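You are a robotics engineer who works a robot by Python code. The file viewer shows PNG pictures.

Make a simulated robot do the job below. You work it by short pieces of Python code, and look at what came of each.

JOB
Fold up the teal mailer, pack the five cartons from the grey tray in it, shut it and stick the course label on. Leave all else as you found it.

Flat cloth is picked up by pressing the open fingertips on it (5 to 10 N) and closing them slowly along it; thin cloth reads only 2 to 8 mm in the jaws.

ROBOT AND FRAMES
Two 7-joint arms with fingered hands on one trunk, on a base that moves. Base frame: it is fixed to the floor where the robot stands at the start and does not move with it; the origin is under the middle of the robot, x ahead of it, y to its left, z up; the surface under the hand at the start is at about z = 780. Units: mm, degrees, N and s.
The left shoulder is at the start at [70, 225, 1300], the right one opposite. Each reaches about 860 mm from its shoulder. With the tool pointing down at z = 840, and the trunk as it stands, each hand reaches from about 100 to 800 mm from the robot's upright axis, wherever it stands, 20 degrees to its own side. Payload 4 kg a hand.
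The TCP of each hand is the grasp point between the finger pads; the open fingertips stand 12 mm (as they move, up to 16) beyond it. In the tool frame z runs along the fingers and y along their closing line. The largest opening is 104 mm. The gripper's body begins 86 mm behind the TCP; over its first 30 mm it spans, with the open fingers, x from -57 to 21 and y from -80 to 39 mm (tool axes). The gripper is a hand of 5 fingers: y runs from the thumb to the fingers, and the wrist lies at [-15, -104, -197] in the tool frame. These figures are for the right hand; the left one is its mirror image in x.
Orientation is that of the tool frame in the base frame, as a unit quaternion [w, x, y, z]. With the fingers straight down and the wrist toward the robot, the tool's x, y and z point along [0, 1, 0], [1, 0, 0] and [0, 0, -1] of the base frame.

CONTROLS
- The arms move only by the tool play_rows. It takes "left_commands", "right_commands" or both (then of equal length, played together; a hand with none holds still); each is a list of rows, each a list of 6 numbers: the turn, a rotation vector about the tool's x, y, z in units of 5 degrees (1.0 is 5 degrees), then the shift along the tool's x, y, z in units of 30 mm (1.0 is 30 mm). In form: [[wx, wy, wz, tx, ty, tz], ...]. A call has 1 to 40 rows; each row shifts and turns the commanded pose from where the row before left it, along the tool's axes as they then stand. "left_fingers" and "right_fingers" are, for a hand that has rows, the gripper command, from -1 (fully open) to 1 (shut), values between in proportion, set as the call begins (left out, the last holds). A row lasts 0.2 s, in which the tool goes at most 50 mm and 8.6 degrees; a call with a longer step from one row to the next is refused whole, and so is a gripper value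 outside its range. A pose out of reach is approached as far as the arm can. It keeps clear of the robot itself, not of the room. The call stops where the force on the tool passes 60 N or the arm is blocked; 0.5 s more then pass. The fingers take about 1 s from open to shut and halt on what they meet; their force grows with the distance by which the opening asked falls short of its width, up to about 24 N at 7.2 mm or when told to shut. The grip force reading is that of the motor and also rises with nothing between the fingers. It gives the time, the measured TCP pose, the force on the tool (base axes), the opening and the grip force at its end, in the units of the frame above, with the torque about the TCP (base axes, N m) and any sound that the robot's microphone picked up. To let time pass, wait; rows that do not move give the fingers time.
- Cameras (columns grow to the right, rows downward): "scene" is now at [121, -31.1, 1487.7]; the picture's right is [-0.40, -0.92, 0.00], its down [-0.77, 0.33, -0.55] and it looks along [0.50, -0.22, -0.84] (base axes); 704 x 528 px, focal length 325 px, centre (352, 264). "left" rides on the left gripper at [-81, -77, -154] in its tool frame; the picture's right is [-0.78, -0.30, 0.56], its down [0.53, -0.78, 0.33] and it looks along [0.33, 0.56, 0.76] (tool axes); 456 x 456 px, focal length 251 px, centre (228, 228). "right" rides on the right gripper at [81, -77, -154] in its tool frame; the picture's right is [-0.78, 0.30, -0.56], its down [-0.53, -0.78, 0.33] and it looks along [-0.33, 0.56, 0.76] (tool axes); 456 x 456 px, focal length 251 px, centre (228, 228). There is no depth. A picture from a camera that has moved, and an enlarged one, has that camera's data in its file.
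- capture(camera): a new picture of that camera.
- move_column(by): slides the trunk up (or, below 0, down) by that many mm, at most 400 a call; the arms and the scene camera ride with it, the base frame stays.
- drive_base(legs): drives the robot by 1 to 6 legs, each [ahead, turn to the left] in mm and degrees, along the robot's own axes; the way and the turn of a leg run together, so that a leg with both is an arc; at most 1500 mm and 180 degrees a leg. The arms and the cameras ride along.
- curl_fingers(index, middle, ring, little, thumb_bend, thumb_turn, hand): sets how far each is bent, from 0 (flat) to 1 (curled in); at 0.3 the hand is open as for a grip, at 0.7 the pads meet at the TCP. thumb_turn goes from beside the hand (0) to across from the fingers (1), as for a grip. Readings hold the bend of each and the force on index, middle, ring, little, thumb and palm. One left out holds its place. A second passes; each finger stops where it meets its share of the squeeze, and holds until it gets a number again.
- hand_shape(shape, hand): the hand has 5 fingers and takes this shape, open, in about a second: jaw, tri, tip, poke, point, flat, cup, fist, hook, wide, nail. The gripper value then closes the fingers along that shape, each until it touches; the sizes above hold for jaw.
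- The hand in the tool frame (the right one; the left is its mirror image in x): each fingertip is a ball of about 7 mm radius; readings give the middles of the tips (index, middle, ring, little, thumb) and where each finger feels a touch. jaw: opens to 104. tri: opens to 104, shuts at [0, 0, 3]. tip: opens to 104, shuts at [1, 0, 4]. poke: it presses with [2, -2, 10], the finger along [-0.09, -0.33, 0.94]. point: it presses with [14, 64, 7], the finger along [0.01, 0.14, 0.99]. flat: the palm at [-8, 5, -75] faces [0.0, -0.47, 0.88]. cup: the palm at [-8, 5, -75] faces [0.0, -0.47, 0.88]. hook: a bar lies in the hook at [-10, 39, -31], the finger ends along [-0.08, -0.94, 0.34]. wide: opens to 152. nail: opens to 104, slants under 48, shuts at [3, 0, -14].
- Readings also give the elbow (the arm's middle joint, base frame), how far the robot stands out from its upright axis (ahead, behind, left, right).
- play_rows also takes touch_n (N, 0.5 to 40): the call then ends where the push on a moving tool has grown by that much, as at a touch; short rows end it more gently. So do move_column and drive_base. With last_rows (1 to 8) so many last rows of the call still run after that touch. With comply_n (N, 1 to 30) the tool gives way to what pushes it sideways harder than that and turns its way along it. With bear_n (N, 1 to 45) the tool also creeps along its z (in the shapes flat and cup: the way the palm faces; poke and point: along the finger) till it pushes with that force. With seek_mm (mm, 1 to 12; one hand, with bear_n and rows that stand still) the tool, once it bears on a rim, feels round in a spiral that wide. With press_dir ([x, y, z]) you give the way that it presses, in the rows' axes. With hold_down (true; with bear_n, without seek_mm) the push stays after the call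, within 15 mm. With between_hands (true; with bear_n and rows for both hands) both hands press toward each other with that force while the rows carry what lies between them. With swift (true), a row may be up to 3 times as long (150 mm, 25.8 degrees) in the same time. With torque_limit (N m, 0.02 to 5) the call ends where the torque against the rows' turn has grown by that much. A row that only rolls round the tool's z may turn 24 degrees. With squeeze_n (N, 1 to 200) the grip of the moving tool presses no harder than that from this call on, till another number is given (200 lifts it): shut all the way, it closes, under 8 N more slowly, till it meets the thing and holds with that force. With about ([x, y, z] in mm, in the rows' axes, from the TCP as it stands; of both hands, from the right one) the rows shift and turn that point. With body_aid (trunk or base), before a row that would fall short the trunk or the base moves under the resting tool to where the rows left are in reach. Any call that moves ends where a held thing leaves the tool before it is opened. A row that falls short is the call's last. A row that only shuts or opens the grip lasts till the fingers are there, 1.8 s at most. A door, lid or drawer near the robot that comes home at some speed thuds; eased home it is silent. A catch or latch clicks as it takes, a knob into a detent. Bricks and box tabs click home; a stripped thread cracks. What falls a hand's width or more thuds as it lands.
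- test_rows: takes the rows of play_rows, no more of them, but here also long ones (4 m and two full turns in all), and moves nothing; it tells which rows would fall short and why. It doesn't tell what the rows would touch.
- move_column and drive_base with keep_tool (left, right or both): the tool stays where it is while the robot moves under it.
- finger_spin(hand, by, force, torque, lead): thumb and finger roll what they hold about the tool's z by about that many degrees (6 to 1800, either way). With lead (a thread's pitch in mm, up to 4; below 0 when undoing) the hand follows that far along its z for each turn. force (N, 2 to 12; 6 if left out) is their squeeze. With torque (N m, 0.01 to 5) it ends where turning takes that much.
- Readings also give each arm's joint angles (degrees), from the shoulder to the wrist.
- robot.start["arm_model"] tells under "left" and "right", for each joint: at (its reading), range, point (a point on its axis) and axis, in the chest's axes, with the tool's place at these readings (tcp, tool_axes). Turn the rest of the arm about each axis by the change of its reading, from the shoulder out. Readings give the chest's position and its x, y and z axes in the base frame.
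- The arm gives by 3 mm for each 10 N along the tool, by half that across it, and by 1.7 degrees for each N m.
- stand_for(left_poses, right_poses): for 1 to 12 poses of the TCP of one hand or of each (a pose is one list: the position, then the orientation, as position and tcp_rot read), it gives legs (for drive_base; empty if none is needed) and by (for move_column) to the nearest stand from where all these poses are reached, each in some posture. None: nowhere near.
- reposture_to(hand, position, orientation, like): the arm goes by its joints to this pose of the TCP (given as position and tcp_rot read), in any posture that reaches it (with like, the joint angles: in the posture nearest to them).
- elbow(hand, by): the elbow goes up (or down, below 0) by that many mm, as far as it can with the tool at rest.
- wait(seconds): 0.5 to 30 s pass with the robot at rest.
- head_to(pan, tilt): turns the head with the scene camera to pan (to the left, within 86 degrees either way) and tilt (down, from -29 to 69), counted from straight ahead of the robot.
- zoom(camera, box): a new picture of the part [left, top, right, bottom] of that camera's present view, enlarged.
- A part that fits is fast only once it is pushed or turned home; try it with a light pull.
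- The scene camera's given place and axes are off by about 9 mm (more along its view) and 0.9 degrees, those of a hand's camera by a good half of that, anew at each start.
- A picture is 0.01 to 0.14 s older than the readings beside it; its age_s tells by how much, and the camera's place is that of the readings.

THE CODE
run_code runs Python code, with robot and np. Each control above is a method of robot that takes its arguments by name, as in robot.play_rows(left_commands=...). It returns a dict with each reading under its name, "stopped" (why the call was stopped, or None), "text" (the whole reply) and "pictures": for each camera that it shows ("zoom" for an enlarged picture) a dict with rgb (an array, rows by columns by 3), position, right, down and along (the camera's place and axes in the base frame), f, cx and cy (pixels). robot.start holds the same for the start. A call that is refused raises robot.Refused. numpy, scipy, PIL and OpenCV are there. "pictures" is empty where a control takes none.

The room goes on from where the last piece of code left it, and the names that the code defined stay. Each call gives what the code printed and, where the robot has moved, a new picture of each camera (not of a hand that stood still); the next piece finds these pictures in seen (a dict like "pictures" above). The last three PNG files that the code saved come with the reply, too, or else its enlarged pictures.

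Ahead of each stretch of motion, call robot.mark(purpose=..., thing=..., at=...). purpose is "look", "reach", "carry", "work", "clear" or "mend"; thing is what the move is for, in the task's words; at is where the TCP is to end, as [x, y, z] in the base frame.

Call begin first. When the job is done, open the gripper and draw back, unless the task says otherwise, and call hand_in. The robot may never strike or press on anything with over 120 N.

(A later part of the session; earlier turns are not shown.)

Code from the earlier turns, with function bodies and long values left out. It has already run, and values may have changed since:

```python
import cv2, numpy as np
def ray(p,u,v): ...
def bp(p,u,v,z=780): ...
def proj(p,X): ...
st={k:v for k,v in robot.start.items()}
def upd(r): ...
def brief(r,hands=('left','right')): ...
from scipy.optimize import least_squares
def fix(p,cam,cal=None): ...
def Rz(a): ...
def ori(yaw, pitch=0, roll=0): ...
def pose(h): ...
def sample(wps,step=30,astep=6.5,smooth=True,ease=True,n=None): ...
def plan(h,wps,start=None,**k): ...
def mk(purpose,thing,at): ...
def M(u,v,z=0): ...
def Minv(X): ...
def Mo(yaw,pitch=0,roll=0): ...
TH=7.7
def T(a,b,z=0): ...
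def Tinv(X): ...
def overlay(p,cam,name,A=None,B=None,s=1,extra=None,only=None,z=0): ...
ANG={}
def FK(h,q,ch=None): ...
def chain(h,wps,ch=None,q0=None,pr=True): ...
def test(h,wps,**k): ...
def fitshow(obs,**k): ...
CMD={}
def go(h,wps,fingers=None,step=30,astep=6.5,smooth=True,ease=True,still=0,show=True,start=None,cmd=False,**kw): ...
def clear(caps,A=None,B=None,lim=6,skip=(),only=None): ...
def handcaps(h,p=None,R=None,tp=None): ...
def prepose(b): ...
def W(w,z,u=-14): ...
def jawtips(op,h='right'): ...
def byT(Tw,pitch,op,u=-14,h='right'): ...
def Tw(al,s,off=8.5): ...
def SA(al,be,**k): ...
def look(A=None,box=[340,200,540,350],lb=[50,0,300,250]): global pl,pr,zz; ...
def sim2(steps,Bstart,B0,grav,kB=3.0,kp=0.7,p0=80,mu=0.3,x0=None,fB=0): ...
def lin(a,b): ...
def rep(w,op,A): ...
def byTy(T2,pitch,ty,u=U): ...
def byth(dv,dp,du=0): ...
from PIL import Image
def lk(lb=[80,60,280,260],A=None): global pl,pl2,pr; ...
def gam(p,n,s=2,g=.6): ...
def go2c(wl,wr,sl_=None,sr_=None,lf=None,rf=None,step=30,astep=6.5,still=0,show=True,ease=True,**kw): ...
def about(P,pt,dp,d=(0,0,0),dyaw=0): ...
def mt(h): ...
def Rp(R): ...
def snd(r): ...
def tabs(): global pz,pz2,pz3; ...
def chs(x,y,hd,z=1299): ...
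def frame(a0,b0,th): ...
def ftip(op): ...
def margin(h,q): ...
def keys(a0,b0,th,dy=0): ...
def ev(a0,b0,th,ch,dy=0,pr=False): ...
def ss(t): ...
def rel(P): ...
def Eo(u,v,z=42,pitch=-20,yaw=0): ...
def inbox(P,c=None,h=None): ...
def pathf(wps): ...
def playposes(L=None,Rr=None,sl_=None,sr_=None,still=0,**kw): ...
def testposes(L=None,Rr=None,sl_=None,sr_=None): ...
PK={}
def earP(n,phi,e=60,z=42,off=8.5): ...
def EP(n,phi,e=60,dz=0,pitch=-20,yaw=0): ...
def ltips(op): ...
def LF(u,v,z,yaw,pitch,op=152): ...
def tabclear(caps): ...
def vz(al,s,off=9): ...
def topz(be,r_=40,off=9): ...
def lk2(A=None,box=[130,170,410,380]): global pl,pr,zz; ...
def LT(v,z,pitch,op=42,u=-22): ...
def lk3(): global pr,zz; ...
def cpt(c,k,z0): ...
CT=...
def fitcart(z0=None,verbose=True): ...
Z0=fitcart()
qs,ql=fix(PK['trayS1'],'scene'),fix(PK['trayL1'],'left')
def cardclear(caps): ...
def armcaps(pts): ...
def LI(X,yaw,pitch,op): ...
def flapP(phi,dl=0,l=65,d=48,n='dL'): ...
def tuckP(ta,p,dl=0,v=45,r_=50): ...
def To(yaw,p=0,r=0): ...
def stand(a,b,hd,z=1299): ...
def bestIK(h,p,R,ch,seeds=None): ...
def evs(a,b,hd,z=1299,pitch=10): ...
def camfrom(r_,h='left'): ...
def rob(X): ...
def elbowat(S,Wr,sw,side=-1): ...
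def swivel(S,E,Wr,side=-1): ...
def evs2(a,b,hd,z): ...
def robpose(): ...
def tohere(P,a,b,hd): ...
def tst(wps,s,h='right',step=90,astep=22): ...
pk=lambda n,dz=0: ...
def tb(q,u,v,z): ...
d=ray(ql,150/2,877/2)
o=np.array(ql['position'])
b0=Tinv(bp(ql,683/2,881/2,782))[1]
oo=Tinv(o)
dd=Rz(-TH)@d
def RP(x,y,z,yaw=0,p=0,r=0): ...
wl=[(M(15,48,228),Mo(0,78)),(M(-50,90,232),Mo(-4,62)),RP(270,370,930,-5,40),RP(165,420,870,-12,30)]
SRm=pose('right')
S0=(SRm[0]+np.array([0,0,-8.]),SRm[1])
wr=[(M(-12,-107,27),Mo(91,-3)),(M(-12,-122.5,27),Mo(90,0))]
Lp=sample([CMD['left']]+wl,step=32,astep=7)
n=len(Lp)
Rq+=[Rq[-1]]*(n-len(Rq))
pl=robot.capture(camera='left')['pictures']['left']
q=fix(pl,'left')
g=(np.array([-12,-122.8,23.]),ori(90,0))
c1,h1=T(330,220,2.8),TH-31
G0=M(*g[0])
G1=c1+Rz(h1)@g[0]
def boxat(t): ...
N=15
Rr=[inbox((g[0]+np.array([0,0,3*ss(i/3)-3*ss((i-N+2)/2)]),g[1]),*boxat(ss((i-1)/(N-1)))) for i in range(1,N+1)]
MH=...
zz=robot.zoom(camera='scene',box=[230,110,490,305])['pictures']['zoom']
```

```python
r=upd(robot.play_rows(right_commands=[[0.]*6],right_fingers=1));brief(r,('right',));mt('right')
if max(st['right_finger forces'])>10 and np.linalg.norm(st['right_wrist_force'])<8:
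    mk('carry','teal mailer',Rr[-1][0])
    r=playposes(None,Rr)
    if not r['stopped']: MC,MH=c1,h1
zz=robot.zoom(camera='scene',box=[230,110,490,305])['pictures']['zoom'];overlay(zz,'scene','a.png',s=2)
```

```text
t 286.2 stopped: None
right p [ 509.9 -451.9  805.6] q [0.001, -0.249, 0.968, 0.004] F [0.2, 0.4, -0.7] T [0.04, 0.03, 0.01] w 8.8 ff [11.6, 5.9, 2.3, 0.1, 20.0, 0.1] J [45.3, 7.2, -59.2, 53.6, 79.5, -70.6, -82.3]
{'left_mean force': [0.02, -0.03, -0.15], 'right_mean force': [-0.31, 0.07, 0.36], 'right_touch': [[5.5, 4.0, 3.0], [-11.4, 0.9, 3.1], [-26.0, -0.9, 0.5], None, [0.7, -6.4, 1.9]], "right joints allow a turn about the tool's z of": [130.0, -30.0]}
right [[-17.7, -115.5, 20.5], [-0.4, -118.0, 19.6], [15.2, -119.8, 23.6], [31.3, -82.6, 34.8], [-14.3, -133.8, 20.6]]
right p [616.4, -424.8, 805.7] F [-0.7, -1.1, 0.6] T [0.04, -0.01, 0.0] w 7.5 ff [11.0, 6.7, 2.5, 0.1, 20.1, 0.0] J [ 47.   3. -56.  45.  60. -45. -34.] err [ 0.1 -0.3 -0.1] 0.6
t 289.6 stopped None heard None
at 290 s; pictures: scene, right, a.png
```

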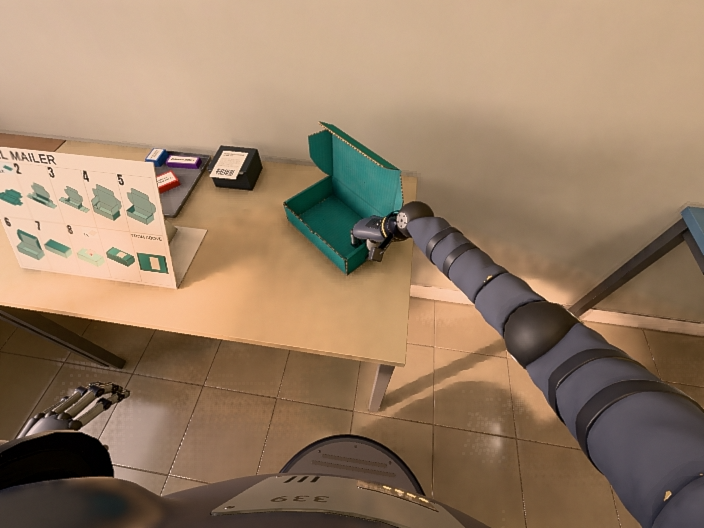

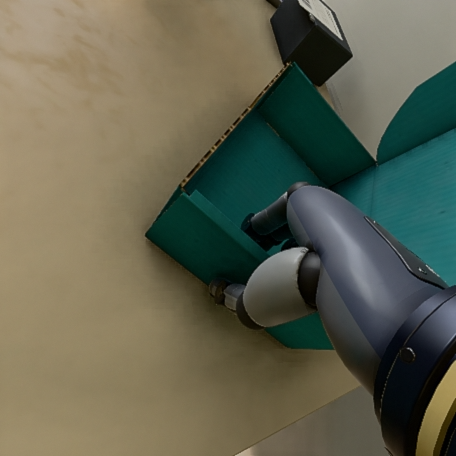

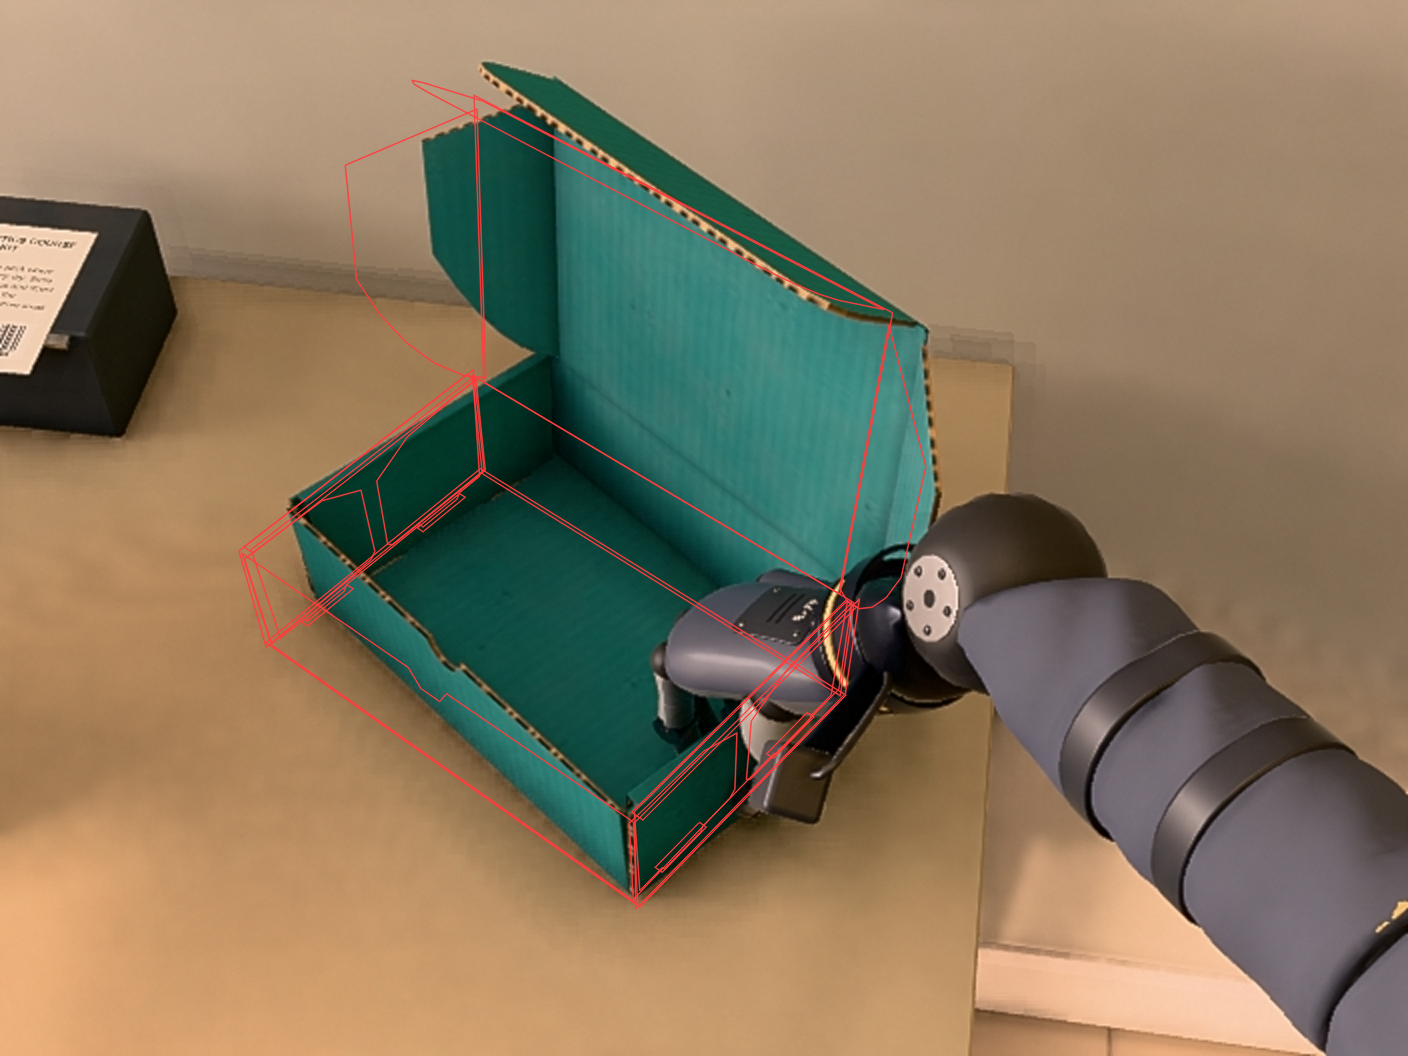

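```python
obs=[(zz,'scene',{'lidL':(557,77),'lidR':(928,328),'Lflap1':(422,141),'Lflap2':(433,254),'FwallL':(288,510),'FwallR':(629,822),('base',80,117.8):(555,456),'notchL':(431,634),'notchR':(462,664),('F',-81.5,-123,-2.7):(630,897),('F',-81.5,123,-2.7):(312,594),('tuck',377,-88,-1.3):(826,303),('tuck',374,99,-1.3):(482,70)},2)]
fitshow(obs,free=['B','F','lid','dL','tuck']);print(Tinv(MC),MH-TH);mt('right')
S_=(-10,610,22)
# drive legs: turn, straight, arc
c0,h0=robpose();t0_=Tinv(c0+[0,0,780]);hd0=h0-TH
def simlegs(legs,a,b,hd,n=8):
    out=[]
    for d,tn in legs:
        for i in range(n):
            hd+=tn/n/2;a+=d/n*np.cos(np.radians(hd));b+=d/n*np.sin(np.radians(hd));hd+=tn/n/2;out.append((a,b,hd))
    return out
def solvelegs(S_,R_=240):
    f=lambda x:np.array(simlegs([(0,x[0]-hd0),(x[1],0),(R_*np.radians(x[0]-S_[2]),S_[2]-x[0])],t0_[0],t0_[1],hd0,40)[-1][:2])-S_[:2]
    x=least_squares(f,[60,400]).x;return [[0.,x[0]-hd0],[x[1],0.],[R_*np.radians(x[0]-S_[2]),S_[2]-x[0]]]
legs=solvelegs(S_);print(np.round(legs,1))
hov=(np.array([*CT['red'][:2],1120])+Rz(TH)@np.array([0,-40,0]),To(46,10))
hh=tohere(hov,*S_);print('hover here: table',Tinv(hh[0]).round(),'box',Minv(hh[0]).round())
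wr=[(M(-14,-122,60),Mo(95,0)),(M(-30,-125,130),Mo(90,2)),(hh[0]+np.array([20,-10,-70]),hh[1]),hh]
for t in np.linspace(0,1,12):
    w=pathf([CMD['right']]+wr)(t);print(clear(handcaps('right',*w,tp=jawtips(70)),lim=10),end=';')
test('right',wr);qs_=chain('right',wr)
```

```text
c [ 691.6 -329.9] h -31.00 z/tilt [782.8   0.   -0. ] {'B': np.float64(88.9), 'F': np.float64(86.6), 'lid': np.float64(-2.3), 'dL': np.float64(55.2), 'tuck': np.float64(61.7)}
{'FwallR': (-1.5, -4.3), "('F', -81.5, 123, -2.7)": (0.9, 3.6), "('tuck', 377, -88, -1.3)": (-13.2, -6.8)}
moved [ 15.7 -13.4   0. ] -7.7
[343.7 204.6   2.8] -38.699865321276384
right [[-20.6, -114.1, 20.8], [-6.4, -113.5, 19.9], [11.8, -113.7, 22.5], [21.8, -73.6, 34.8], [-15.0, -131.5, 21.2]]
[[  0.   60.9]
 [481.    0. ]
 [165.3 -39.5]]
hover here: table [ 96.  19. 340.] box [ -78. -300.  337.]
{'palm-dR': 2, 'wrist-dR': 7};{'palm-dR': 4};{};{};{};{};{};{};{};{};{};{};every row is in reach
q [ 48.   6. -56.  55.  55. -49. -23.] e 0.0 elb [ 364. -742. 1086.] wr [ 584. -528. 1040.]
q [ 47.  10. -55.  73.  46. -58.  -6.] e 0.0 elb [ 365. -768. 1086.] wr [ 557. -525. 1106.]
q [ 29.  28. -37. 131.  23. -88.  30.] e 0.0 elb [ 290. -878. 1046.] wr [ 383. -643. 1226.]
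q [  39.   22.  -36.  135.   28. -104.   34.] e 0.0 elb [ 335. -843. 1069.] wr [ 363. -633. 1296.]
at 290 s; pictures: scene
```

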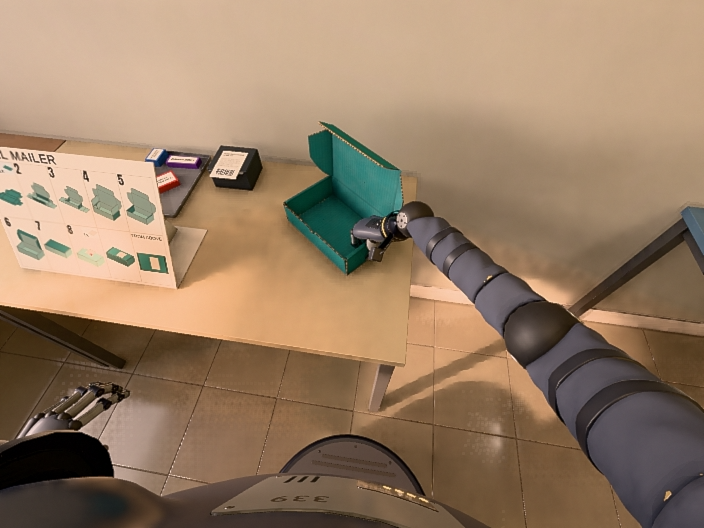

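```python
def solvelegs2(S_,phi,R_,last=None):
    def mkl(x): return [[0.,phi-hd0],[x[0],0.],[R_*np.radians(phi-S_[2]),S_[2]-phi],[x[1],0.]]
    f=lambda x:np.array(simlegs(mkl(x),t0_[0],t0_[1],hd0,40)[-1][:2])-S_[:2]
    return mkl(least_squares(f,[300,200]).x)
def movecaps(caps,a,b,hd):
    c=T(a,b);c[2]=0;c0,h0=robpose();Q=Rz(TH+hd-h0);return [(c+Q@(p-c0),c+Q@(q-c0),r_,n) for p,q,r_,n in caps]
def boxmin(caps):
    o=clear(caps,lim=200,only=['F','B','lid','tuck','dL','dR','oL','oR']);k=min(o,key=o.get) if o else None
    return (o[k],k) if o else (200,'')
def drivechk(legs,caps):
    w=[(999,),(999,)]
    for a,b,hd in simlegs(legs,t0_[0],t0_[1],hd0,7):
        c=movecaps(caps,a,b,hd);x=cardclear(c);y=boxmin(c) if a>-330 else (200,)
        if x[0]<w[0][0]:w[0]=x+(round(a),round(hd))
        if y[0]<w[1][0]:w[1]=y+(round(a),round(hd))
    return w
hov=(T(385,470,150),To(40,0));hh=tohere(hov,*S_);print('hover here: table',Tinv(hh[0]).round())
wr=[(M(-14,-122,60),Mo(97,0)),(M(-32,-128,125),Mo(92,0)),hh]
test('right',wr);qs_=chain('right',wr);pts=qs_[-1][2];print('swivel',swivel(pts[1],pts[3],pts[5]))
lp=FK('left',st['left_joint angles'])[2]
for sw in(25,55):
  E=elbowat(pts[1],pts[5],sw)
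  caps=[(pts[1],E,52,'up'),(E,pts[5],42,'fore')]+handcaps('right',*hh,tp=jawtips(80))[::2]+[(a,b,r_,'L'+n) for a,b,r_,n in handcaps('left')[2::3]]
  for phi,R_ in((75,120),(85,250)):
    legs=solvelegs2(S_,phi,R_);print(sw,np.round(legs).tolist(),drivechk(legs,caps))
```

```text
hover here: table [ -44. -195.  150.]
every row is in reach
q [ 48.   6. -56.  54.  57. -50. -26.] e 0.0 elb [ 366. -741. 1088.] wr [ 588. -529. 1040.]
q [ 48.  10. -56.  71.  48. -59.  -8.] e 0.0 elb [ 368. -765. 1089.] wr [ 561. -522. 1105.]
q [ 27.  90. -77. 142.   8. -41.  71.] e 0.1 elb [  174. -1085.  1285.] wr [ 274. -837. 1127.]
swivel 114.95675978899521
25 [[0.0, 74.0], [391.0, 0.0], [111.0, -53.0], [193.0, 0.0]] [(-8, 'f2p', -238, 52), (99, 'f2d-F', -216, 37)]
25 [[0.0, 84.0], [251.0, 0.0], [275.0, -63.0], [187.0, 0.0]] [(0, 'f2d', -278, 49), (99, 'f0d-F', -218, 31)]
55 [[0.0, 74.0], [391.0, 0.0], [111.0, -53.0], [193.0, 0.0]] [(-8, 'f2p', -238, 52), (99, 'up-tuck', -317, 75)]
55 [[0.0, 84.0], [251.0, 0.0], [275.0, -63.0], [187.0, 0.0]] [(0, 'f2d', -278, 49), (99, 'f0d-F', -218, 31)]
at 290 s; pictures: scene
```

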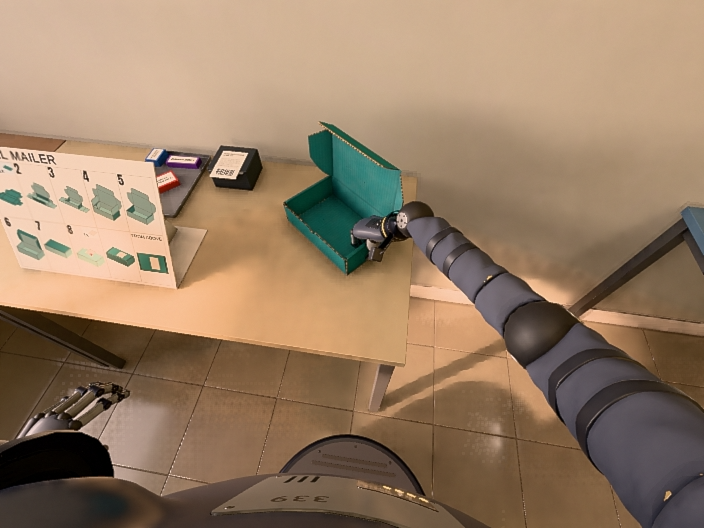

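```python
DZ=50
def tohere2(P,S_,dz=DZ): 
    p,R=tohere(P,*S_);return (p-np.array([0,0,dz]),R)
def tst2(wps,S_,step=80,astep=20,dz=DZ):
    rows=plan('right',[tohere2(P,S_,dz) for P in wps],ease=False,step=step,astep=astep,smooth=False)
    return len(rows),robot.test_rows(right_commands=rows)['text'].split('\n')[0][:230]
hov=(T(425,385,135),To(5,0))
via=(T(470,520,120),To(35,0))
for n in('red','blue','green'):
    print(n,tst2([hov,via,pk(n,100),pk(n),pk(n,100),via,(M(-20,30,115),Mo(0)),(M(-10,30,15),Mo(0)),(M(-10,-40,15),Mo(0)),(M(-10,-40,110),Mo(0)),via,pk('yellow',100),pk('yellow')],S_))
hh=tohere2(hov,S_);q,e,pts=bestIK('right',*hh,None);print(q.round(),e,np.linalg.norm(pts[5]-pts[1]))
up=np.array([0,0,DZ])
for sw in(25,60):
  E=elbowat(pts[1],pts[5],sw)
  caps=[(pts[1]+up,E+up,52,'up'),(E+up,pts[5]+up,42,'fore')]+handcaps('right',hh[0]+up,hh[1],tp=jawtips(80))[1::2]+[(a+up,b+up,r_,'L'+n) for a,b,r_,n in handcaps('left')[2::3]]
  for phi,R_ in((80,100),(90,150)):
    legs=solvelegs2(S_,phi,R_);print(sw,np.round(legs).tolist(),drivechk(legs,caps))
```

```text
red (34, 'every row is in reach')
blue (36, 'every row is in reach')
green (36, 'every row is in reach')
[-36.  21.  18. 130.  16. -62.  20.] 0.0023973046997373838 306.4042635318301
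25 [[0.0, 79.0], [370.0, 0.0], [101.0, -58.0], [243.0, 0.0]] [(-8, 'f1p', -293, 72), (34, 'f3d-dL', -42, 22)]
25 [[0.0, 89.0], [287.0, 0.0], [178.0, -68.0], [277.0, 0.0]] [(-4, 'f1d', -342, 61), (35, 'f3d-dL', -47, 22)]
60 [[0.0, 79.0], [370.0, 0.0], [101.0, -58.0], [243.0, 0.0]] [(-8, 'f1p', -293, 72), (34, 'f3d-dL', -42, 22)]
60 [[0.0, 89.0], [287.0, 0.0], [178.0, -68.0], [277.0, 0.0]] [(-4, 'f1d', -342, 61), (35, 'f3d-dL', -47, 22)]
at 290 s; pictures: scene
```

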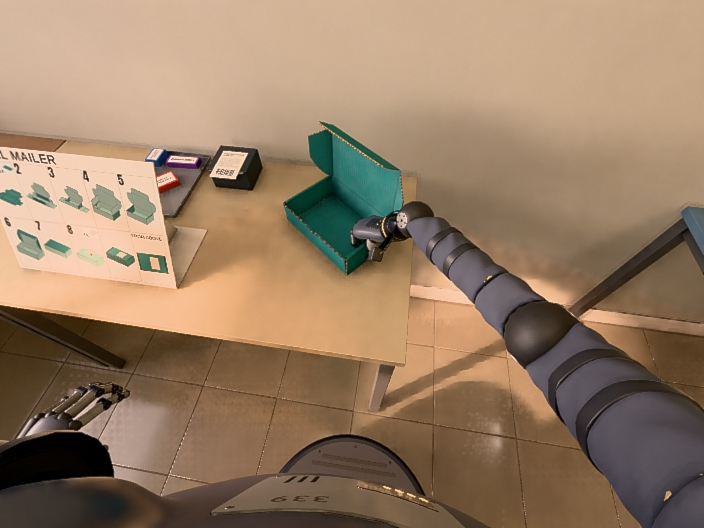

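```python
hh=RP(245,-345,925-DZ,-8,25)
wr=[(M(-32,-122,50),Mo(97,0)),(M(-75,-150,80),Mo(85,5)),RP(400,-230,890,15,15),hh]
test('right',wr,step=45,astep=10);q,e,pts=bestIK('right',*hh,None,seeds=[[-30,25,10,125,10,-60,20]]);print(q.round(),e,np.linalg.norm(pts[5]-pts[1]))
for sw in(25,70):
  E=elbowat(pts[1],pts[5],sw)
  caps=[(pts[1]+up,E+up,52,'up'),(E+up,pts[5]+up,42,'fore')]+handcaps('right',hh[0]+up,hh[1],tp=jawtips(80))[1::2]+[(a+up,b+up,r_,'L'+n) for a,b,r_,n in handcaps('left')[2::3]]
  for phi,R_ in((80,150),(88,200)):
    legs=solvelegs2(S_,phi,R_);print(sw,np.round(legs).tolist(),drivechk(legs,caps))
print([(round(a),round(b),round(h)) for a,b,h in simlegs(legs,t0_[0],t0_[1],hd0,3)])
```

```text
every row is in reach
[-64.  12.  17. 129.   7.  -6.  17.] 0.0036952044639008913 310.0305099396872
25 [[0.0, 79.0], [342.0, 0.0], [152.0, -58.0], [216.0, 0.0]] [(20, 'f1d', -288, 63), (61, 'thumb-F', -10, 22)]
25 [[0.0, 87.0], [265.0, 0.0], [230.0, -66.0], [234.0, 0.0]] [(72, 'f3d', -339, 69), (61, 'thumb-F', -10, 22)]
70 [[0.0, 79.0], [342.0, 0.0], [152.0, -58.0], [216.0, 0.0]] [(20, 'f1d', -288, 63), (61, 'thumb-F', -10, 22)]
70 [[0.0, 87.0], [265.0, 0.0], [230.0, -66.0], [234.0, 0.0]] [(72, 'f3d', -339, 69), (61, 'thumb-F', -10, 22)]
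[(-361, 80, 30), (-361, 80, 59), (-361, 80, 88), (-358, 168, 88), (-355, 256, 88), (-352, 344, 88), (-334, 419, 66), (-290, 482, 44), (-226, 524, 22), (-154, 553, 22), (-81, 582, 22), (-9, 611, 22)]
at 290 s; pictures: scene
```

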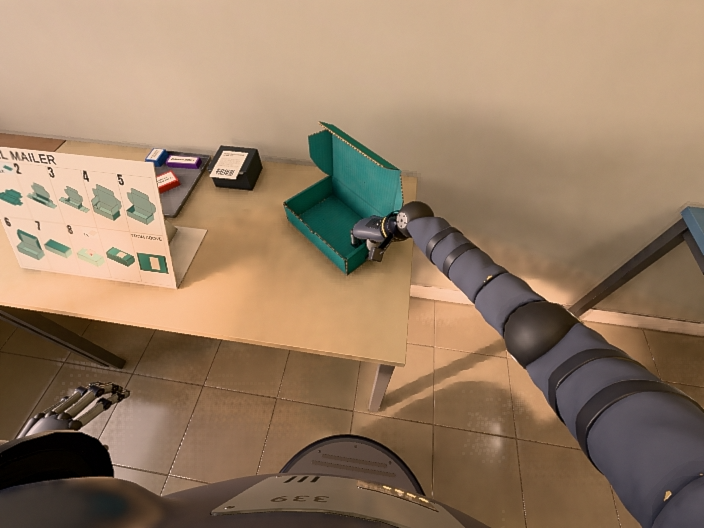

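```python
wr=[(M(-14,-122.5,30),Mo(97,0)),(M(-24,-122,62),Mo(97,0)),(M(-42,-126,108),Mo(94,2)),RP(420,-190,897,20,12),hh]
mk('clear','teal mailer',hh[0])
r=go('right',wr,cmd=True,step=32,astep=7,fingers=1-76/52);print(st['right_elbow'])
zz=robot.zoom(camera='scene',box=[230,110,490,305])['pictures']['zoom'];overlay(zz,'scene','a.png',s=2)
PK['boxS2']=zz
pts=FK('right',st['right_joint angles'])[2]
caps=[(pts[1]+up,pts[3]+up,52,'up'),(pts[3]+up,pts[5]+up,42,'fore')]+[(a+up,b+up,r_,n) for a,b,r_,n in handcaps('right')[1::2]]
print(drivechk(legs,caps))
```

```text
t 294.3 stopped: None
right p [ 299.6 -856.9  873.8] q [0.15, 0.688, 0.692, 0.158] F [0.7, 0.3, -0.3] T [-0.06, -0.01, 0.03] w 76.1 ff [0.0, 0.1, 0.1, 0.0, 0.1, 0.0] J [-66.8, 16.8, 15.6, 129.2, -39.3, -6.6, 66.1]
{"right joints allow a turn about the tool's z of": [40.0, 0.0]}
 rows 22 err [-2.8 -2.8 -1.2] 0.6
[-149.3, -900.1, 1155.2]
[(70, 'f3d', -339, 69), (59, 'thumb-F', -10, 22)]
at 294 s; pictures: scene, right, a.png
```

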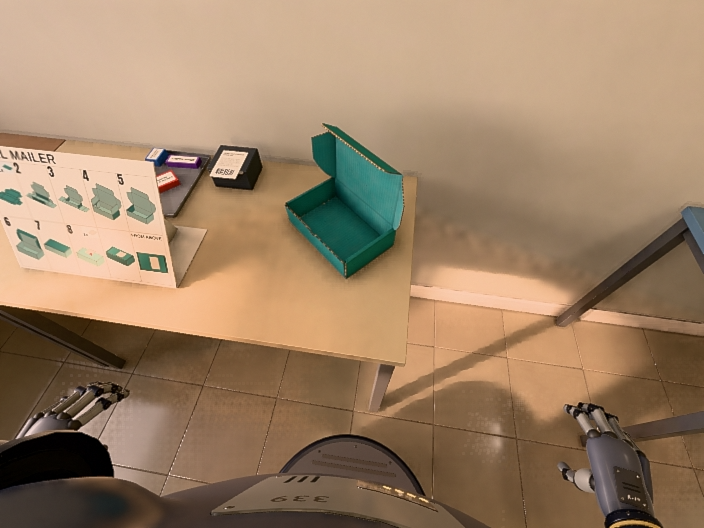

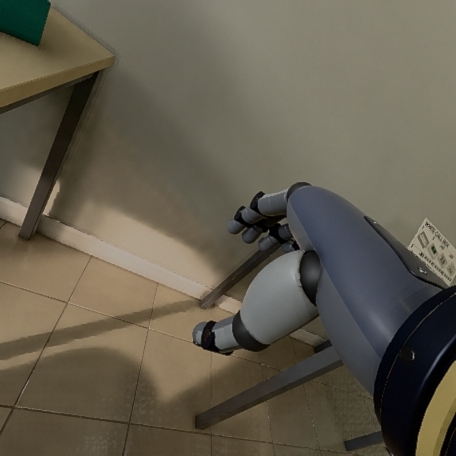

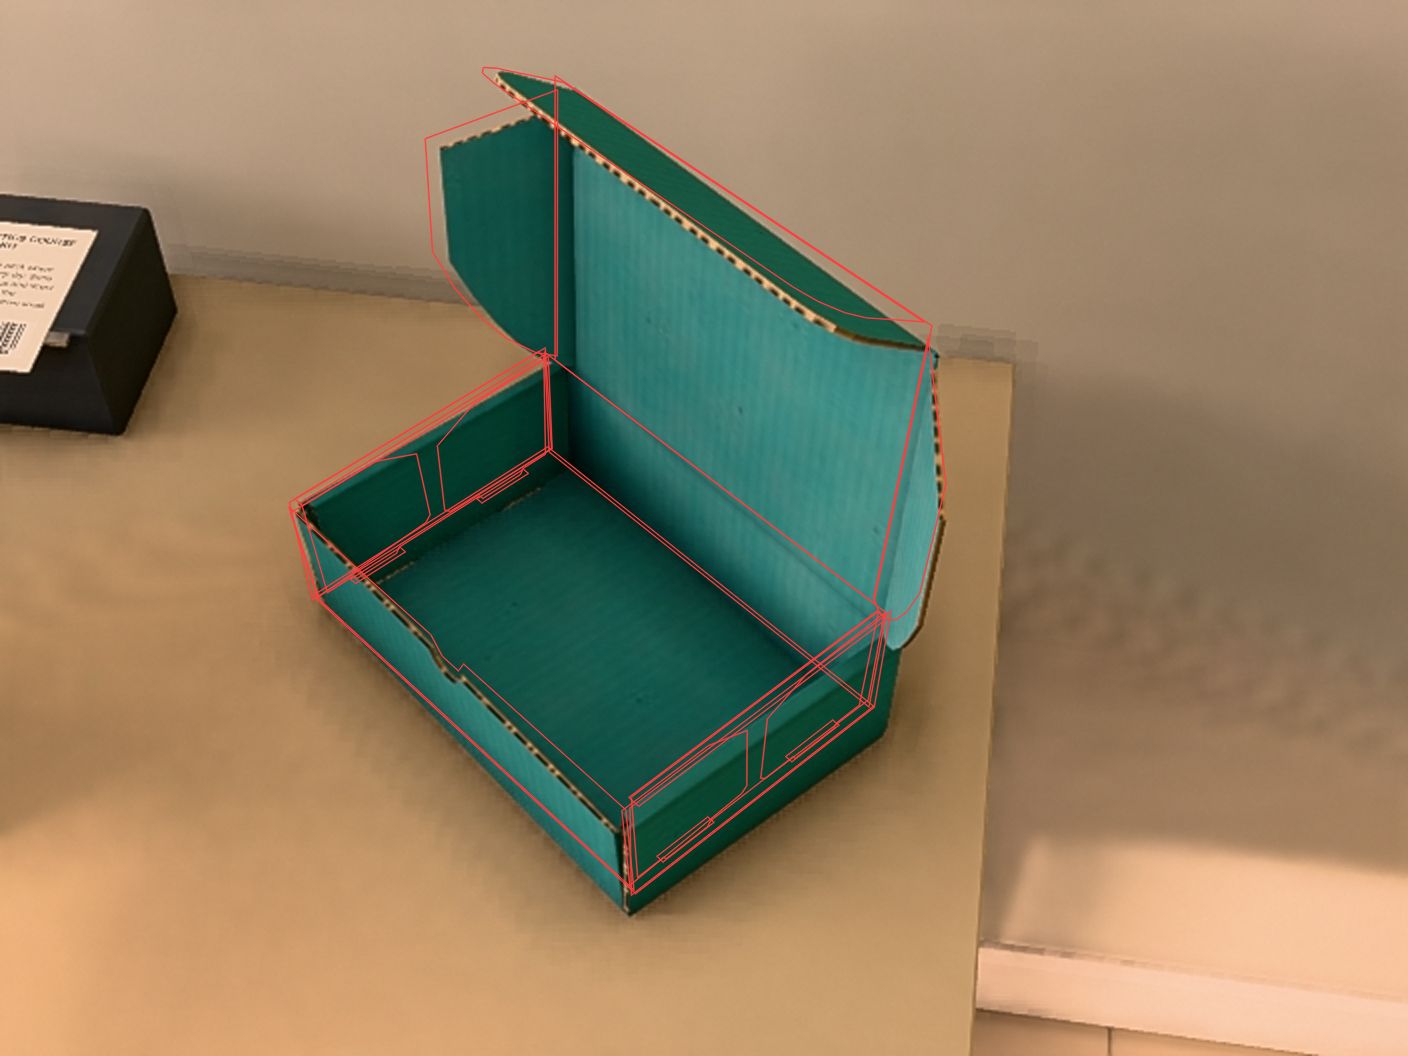

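```python
mk('reach','cartons in the grey tray',hov[0])
r=upd(robot.move_column(by=DZ));print(r['stopped'])
r=upd(robot.drive_base(legs=[[float(a),float(b)] for a,b in legs[:3]]));print(r['stopped'],r['robot x, y, heading'],r['time'])
c0,h0=robpose();t1=Tinv(c0+[0,0,780]);print(t1,h0-TH,'planned',np.round(simlegs(legs[:3],t0_[0],t0_[1],hd0,30)[-1],1))
print(Tinv(pose('right')[0]),Tinv(pose('left')[0]),st['chest position'])
```

```text
None
None [69.3, -83.6, 31.8] 304.2
[-240.  532.    0.] 24.1 planned [-226.6  522.5   22. ]
[121.4 310.2 144.5] [-263.8  976.7  142.7] [68.0, -85.4, 1346.8]
at 304 s; pictures: scene, right, left
```

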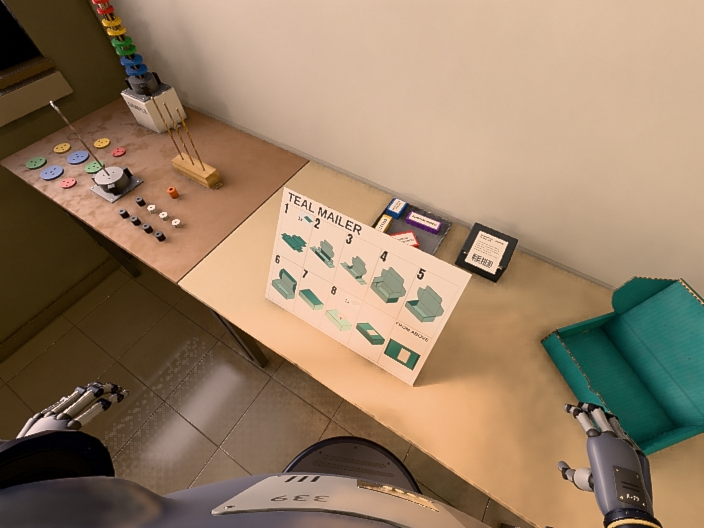

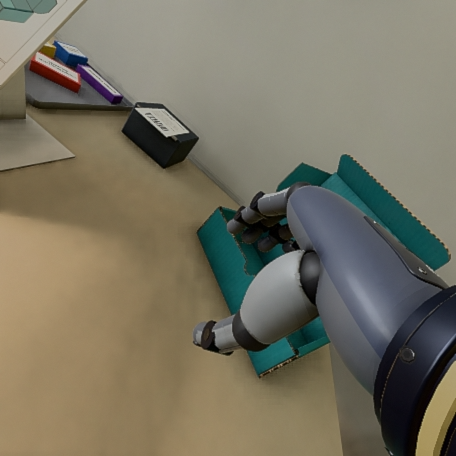

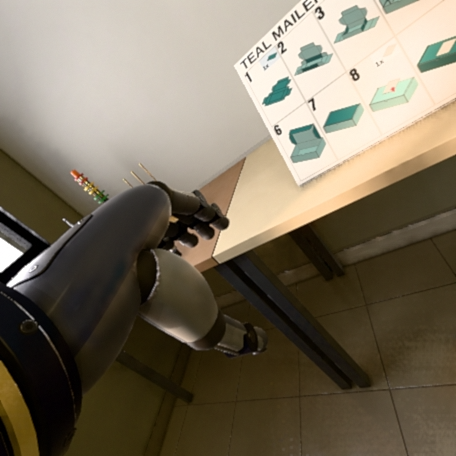

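```python
PK['card8']=robot.zoom(camera='scene',box=[315,290,435,380])['pictures']['zoom'];gam(PK['card8'],'a.png',g=1.2)
PK['trayS2']=robot.zoom(camera='scene',box=[365,180,525,300])['pictures']['zoom'];gam(PK['trayS2'],'b.png',g=1)
PK['trayR2']=robot.zoom(camera='right',box=[10,10,200,200])['pictures']['zoom'];gam(PK['trayR2'],'c.png',g=.8)
r=upd(robot.drive_base(legs=[[122.,-9.],[120.,8.]]));print(r['stopped'],r['robot x, y, heading'],r['time'])
c0,h0=robpose();t1=Tinv(c0+[0,0,780]);print(t1,h0-TH)
r=upd(robot.head_to(pan=-22,tilt=60))
```

```text
None [285.6, 25.1, 31.0] 306.9
[-11.1 610.7   0. ] 23.3
at 308 s; pictures: scene, right, left, a.png, b.png, c.png
```

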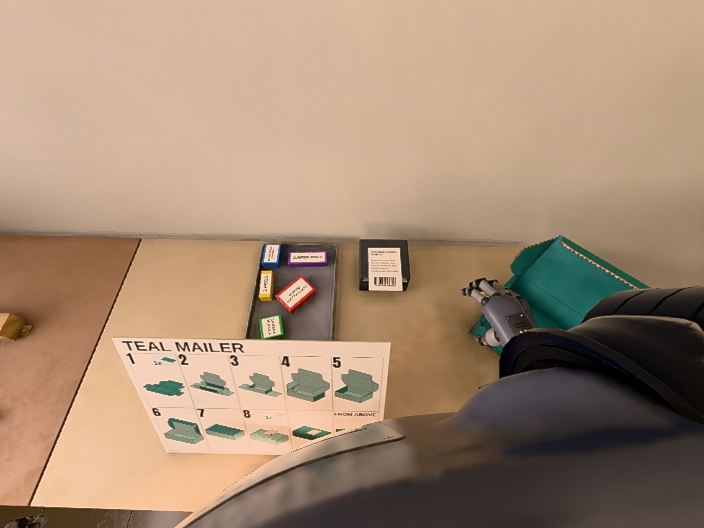

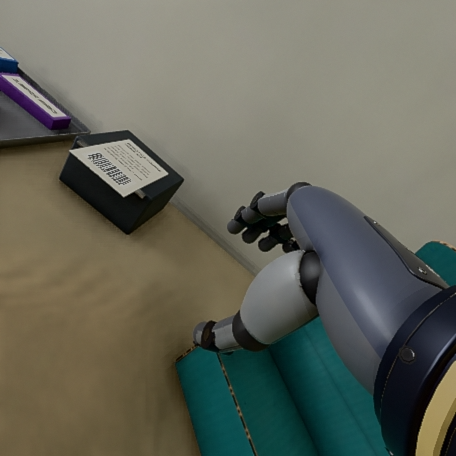

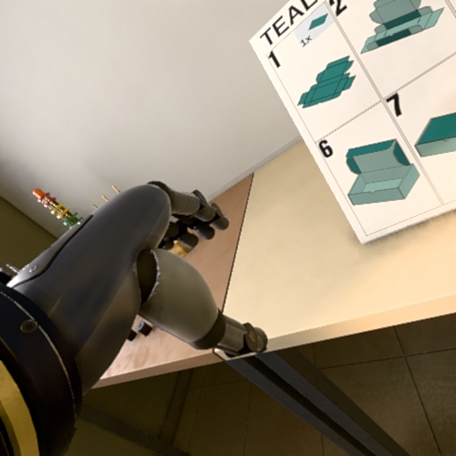

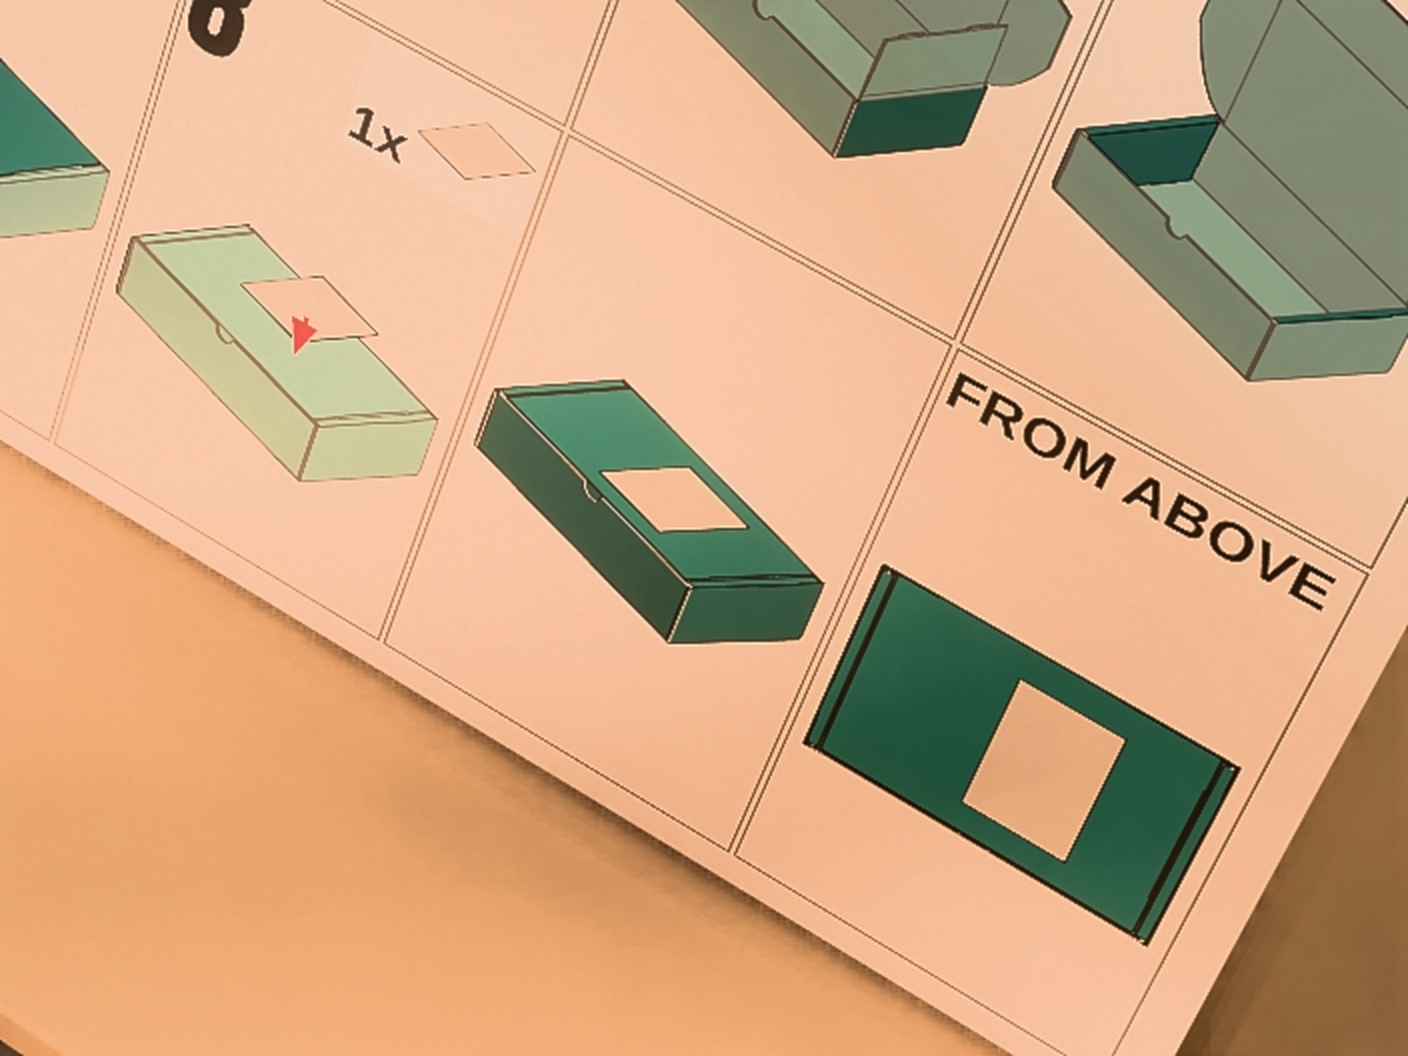

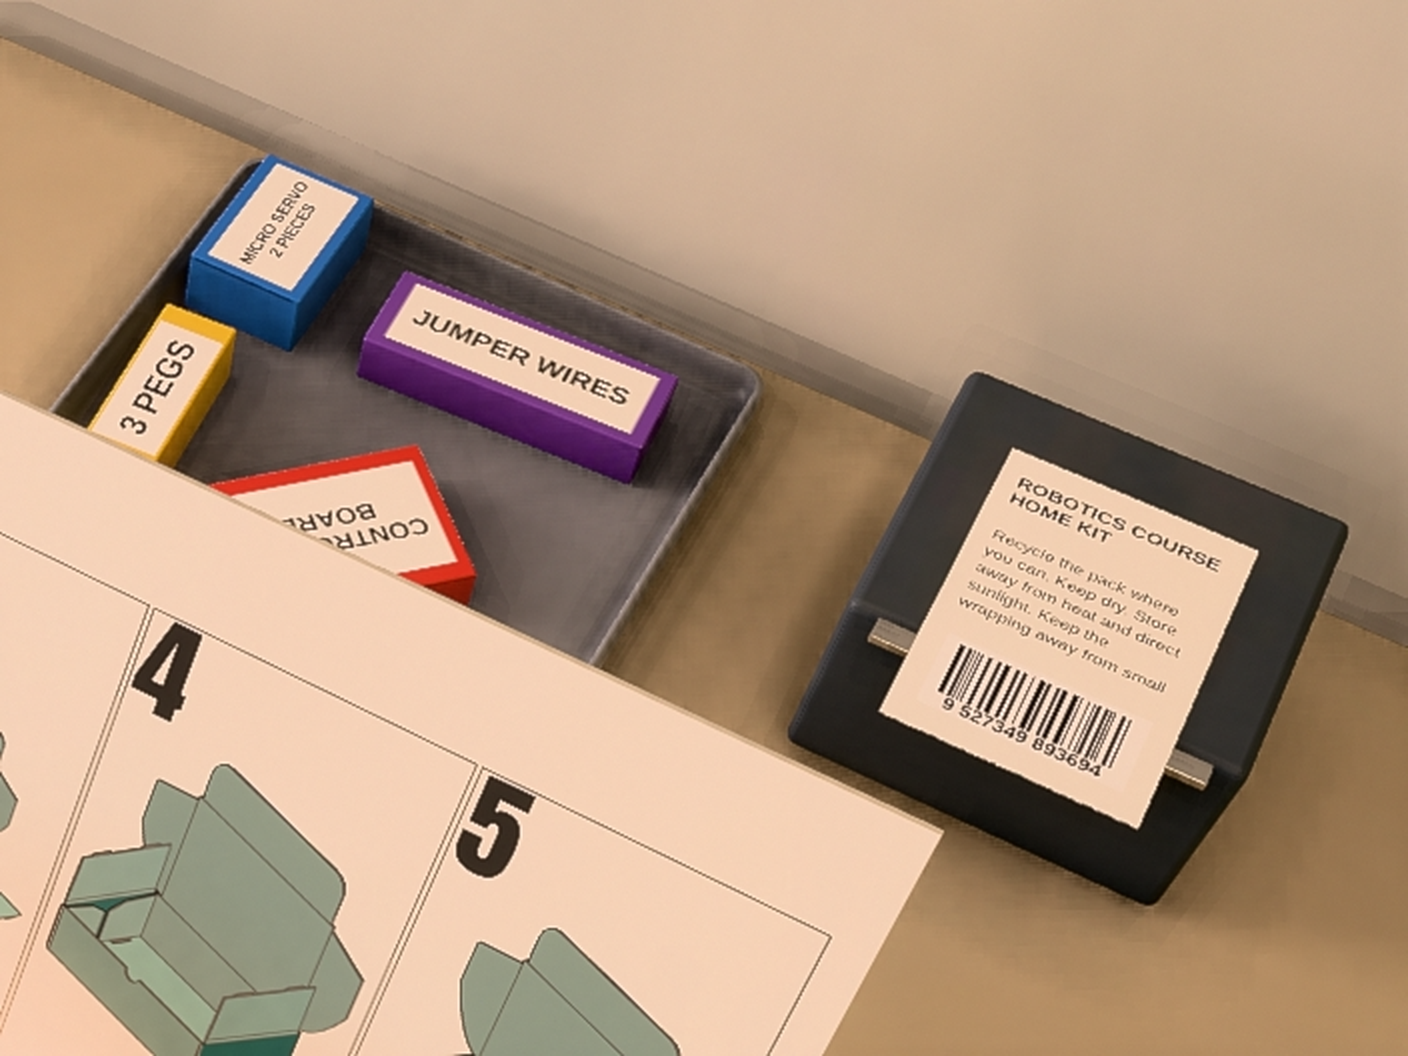

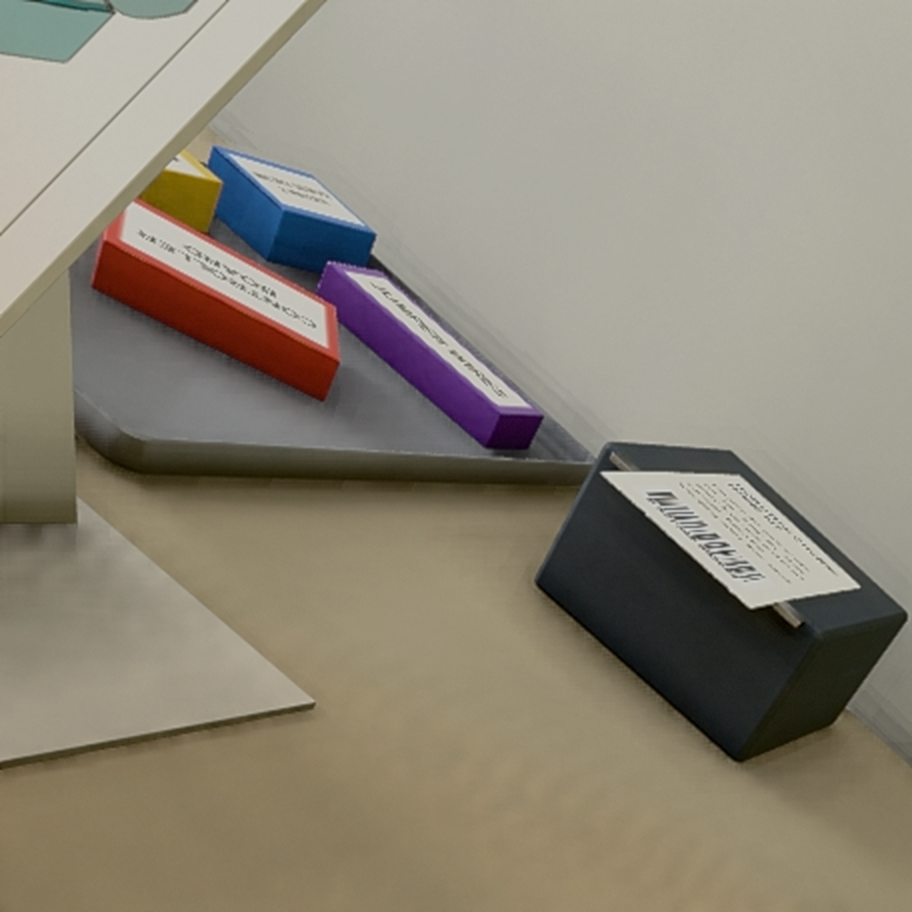

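```python
Hm=cv2.getPerspectiveTransform(np.float32([(884,565),(1240,769),(1147,944),(803,743)]),np.float32([(83,127),(83,-127),(-83,-127),(-83,127)]))
print('label on card (u,v)',cv2.perspectiveTransform(np.float32([[(1021,680),(1126,740),(1067,862),(962,802)]]),Hm).round(1))
PK['trayS3']=robot.zoom(camera='scene',box=[225,235,369,343])['pictures']['zoom'];gam(PK['trayS3'],'a.png',g=.9)
PK['labS3']=robot.zoom(camera='scene',box=[335,228,435,303])['pictures']['zoom']
PK['labR3']=robot.zoom(camera='right',box=[50,105,190,245])['pictures']['zoom'];gam(PK['labR3'],'b.png',g=.7)
def drawcarts(p,cam,name,s=2,z0=None,only=None):
    q=fix(p,cam);im=cv2.resize(p['rgb'],None,fx=s,fy=s,interpolation=cv2.INTER_CUBIC).copy()
    for n,c in CT.items():
        if only and n not in only: continue
        for top in(0,1):
            P=np.array([cpt(c,(a,b,top),ZB[n]) for a,b in((1,1),(1,-1),(-1,-1),(-1,1))])
            if ((P-q['position'])@q['along']).min()<10: continue
            cv2.polylines(im,[np.round((proj(q,P)*s-.5)*16).astype(np.int32)],True,(255,255,255) if top else (0,255,255),1,cv2.LINE_AA,4)
    Image.fromarray(im).save(name)
ZB={n:Z0 for n in CT};drawcarts(PK['trayS3'],'scene','c.png')
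```

```text
label on card (u,v) [[[ 56.9  18.2]
  [ 57.1 -56.8]
  [-56.7 -58.6]
  [-57.6  18. ]]]
at 308 s; pictures: a.png, b.png, c.png
```

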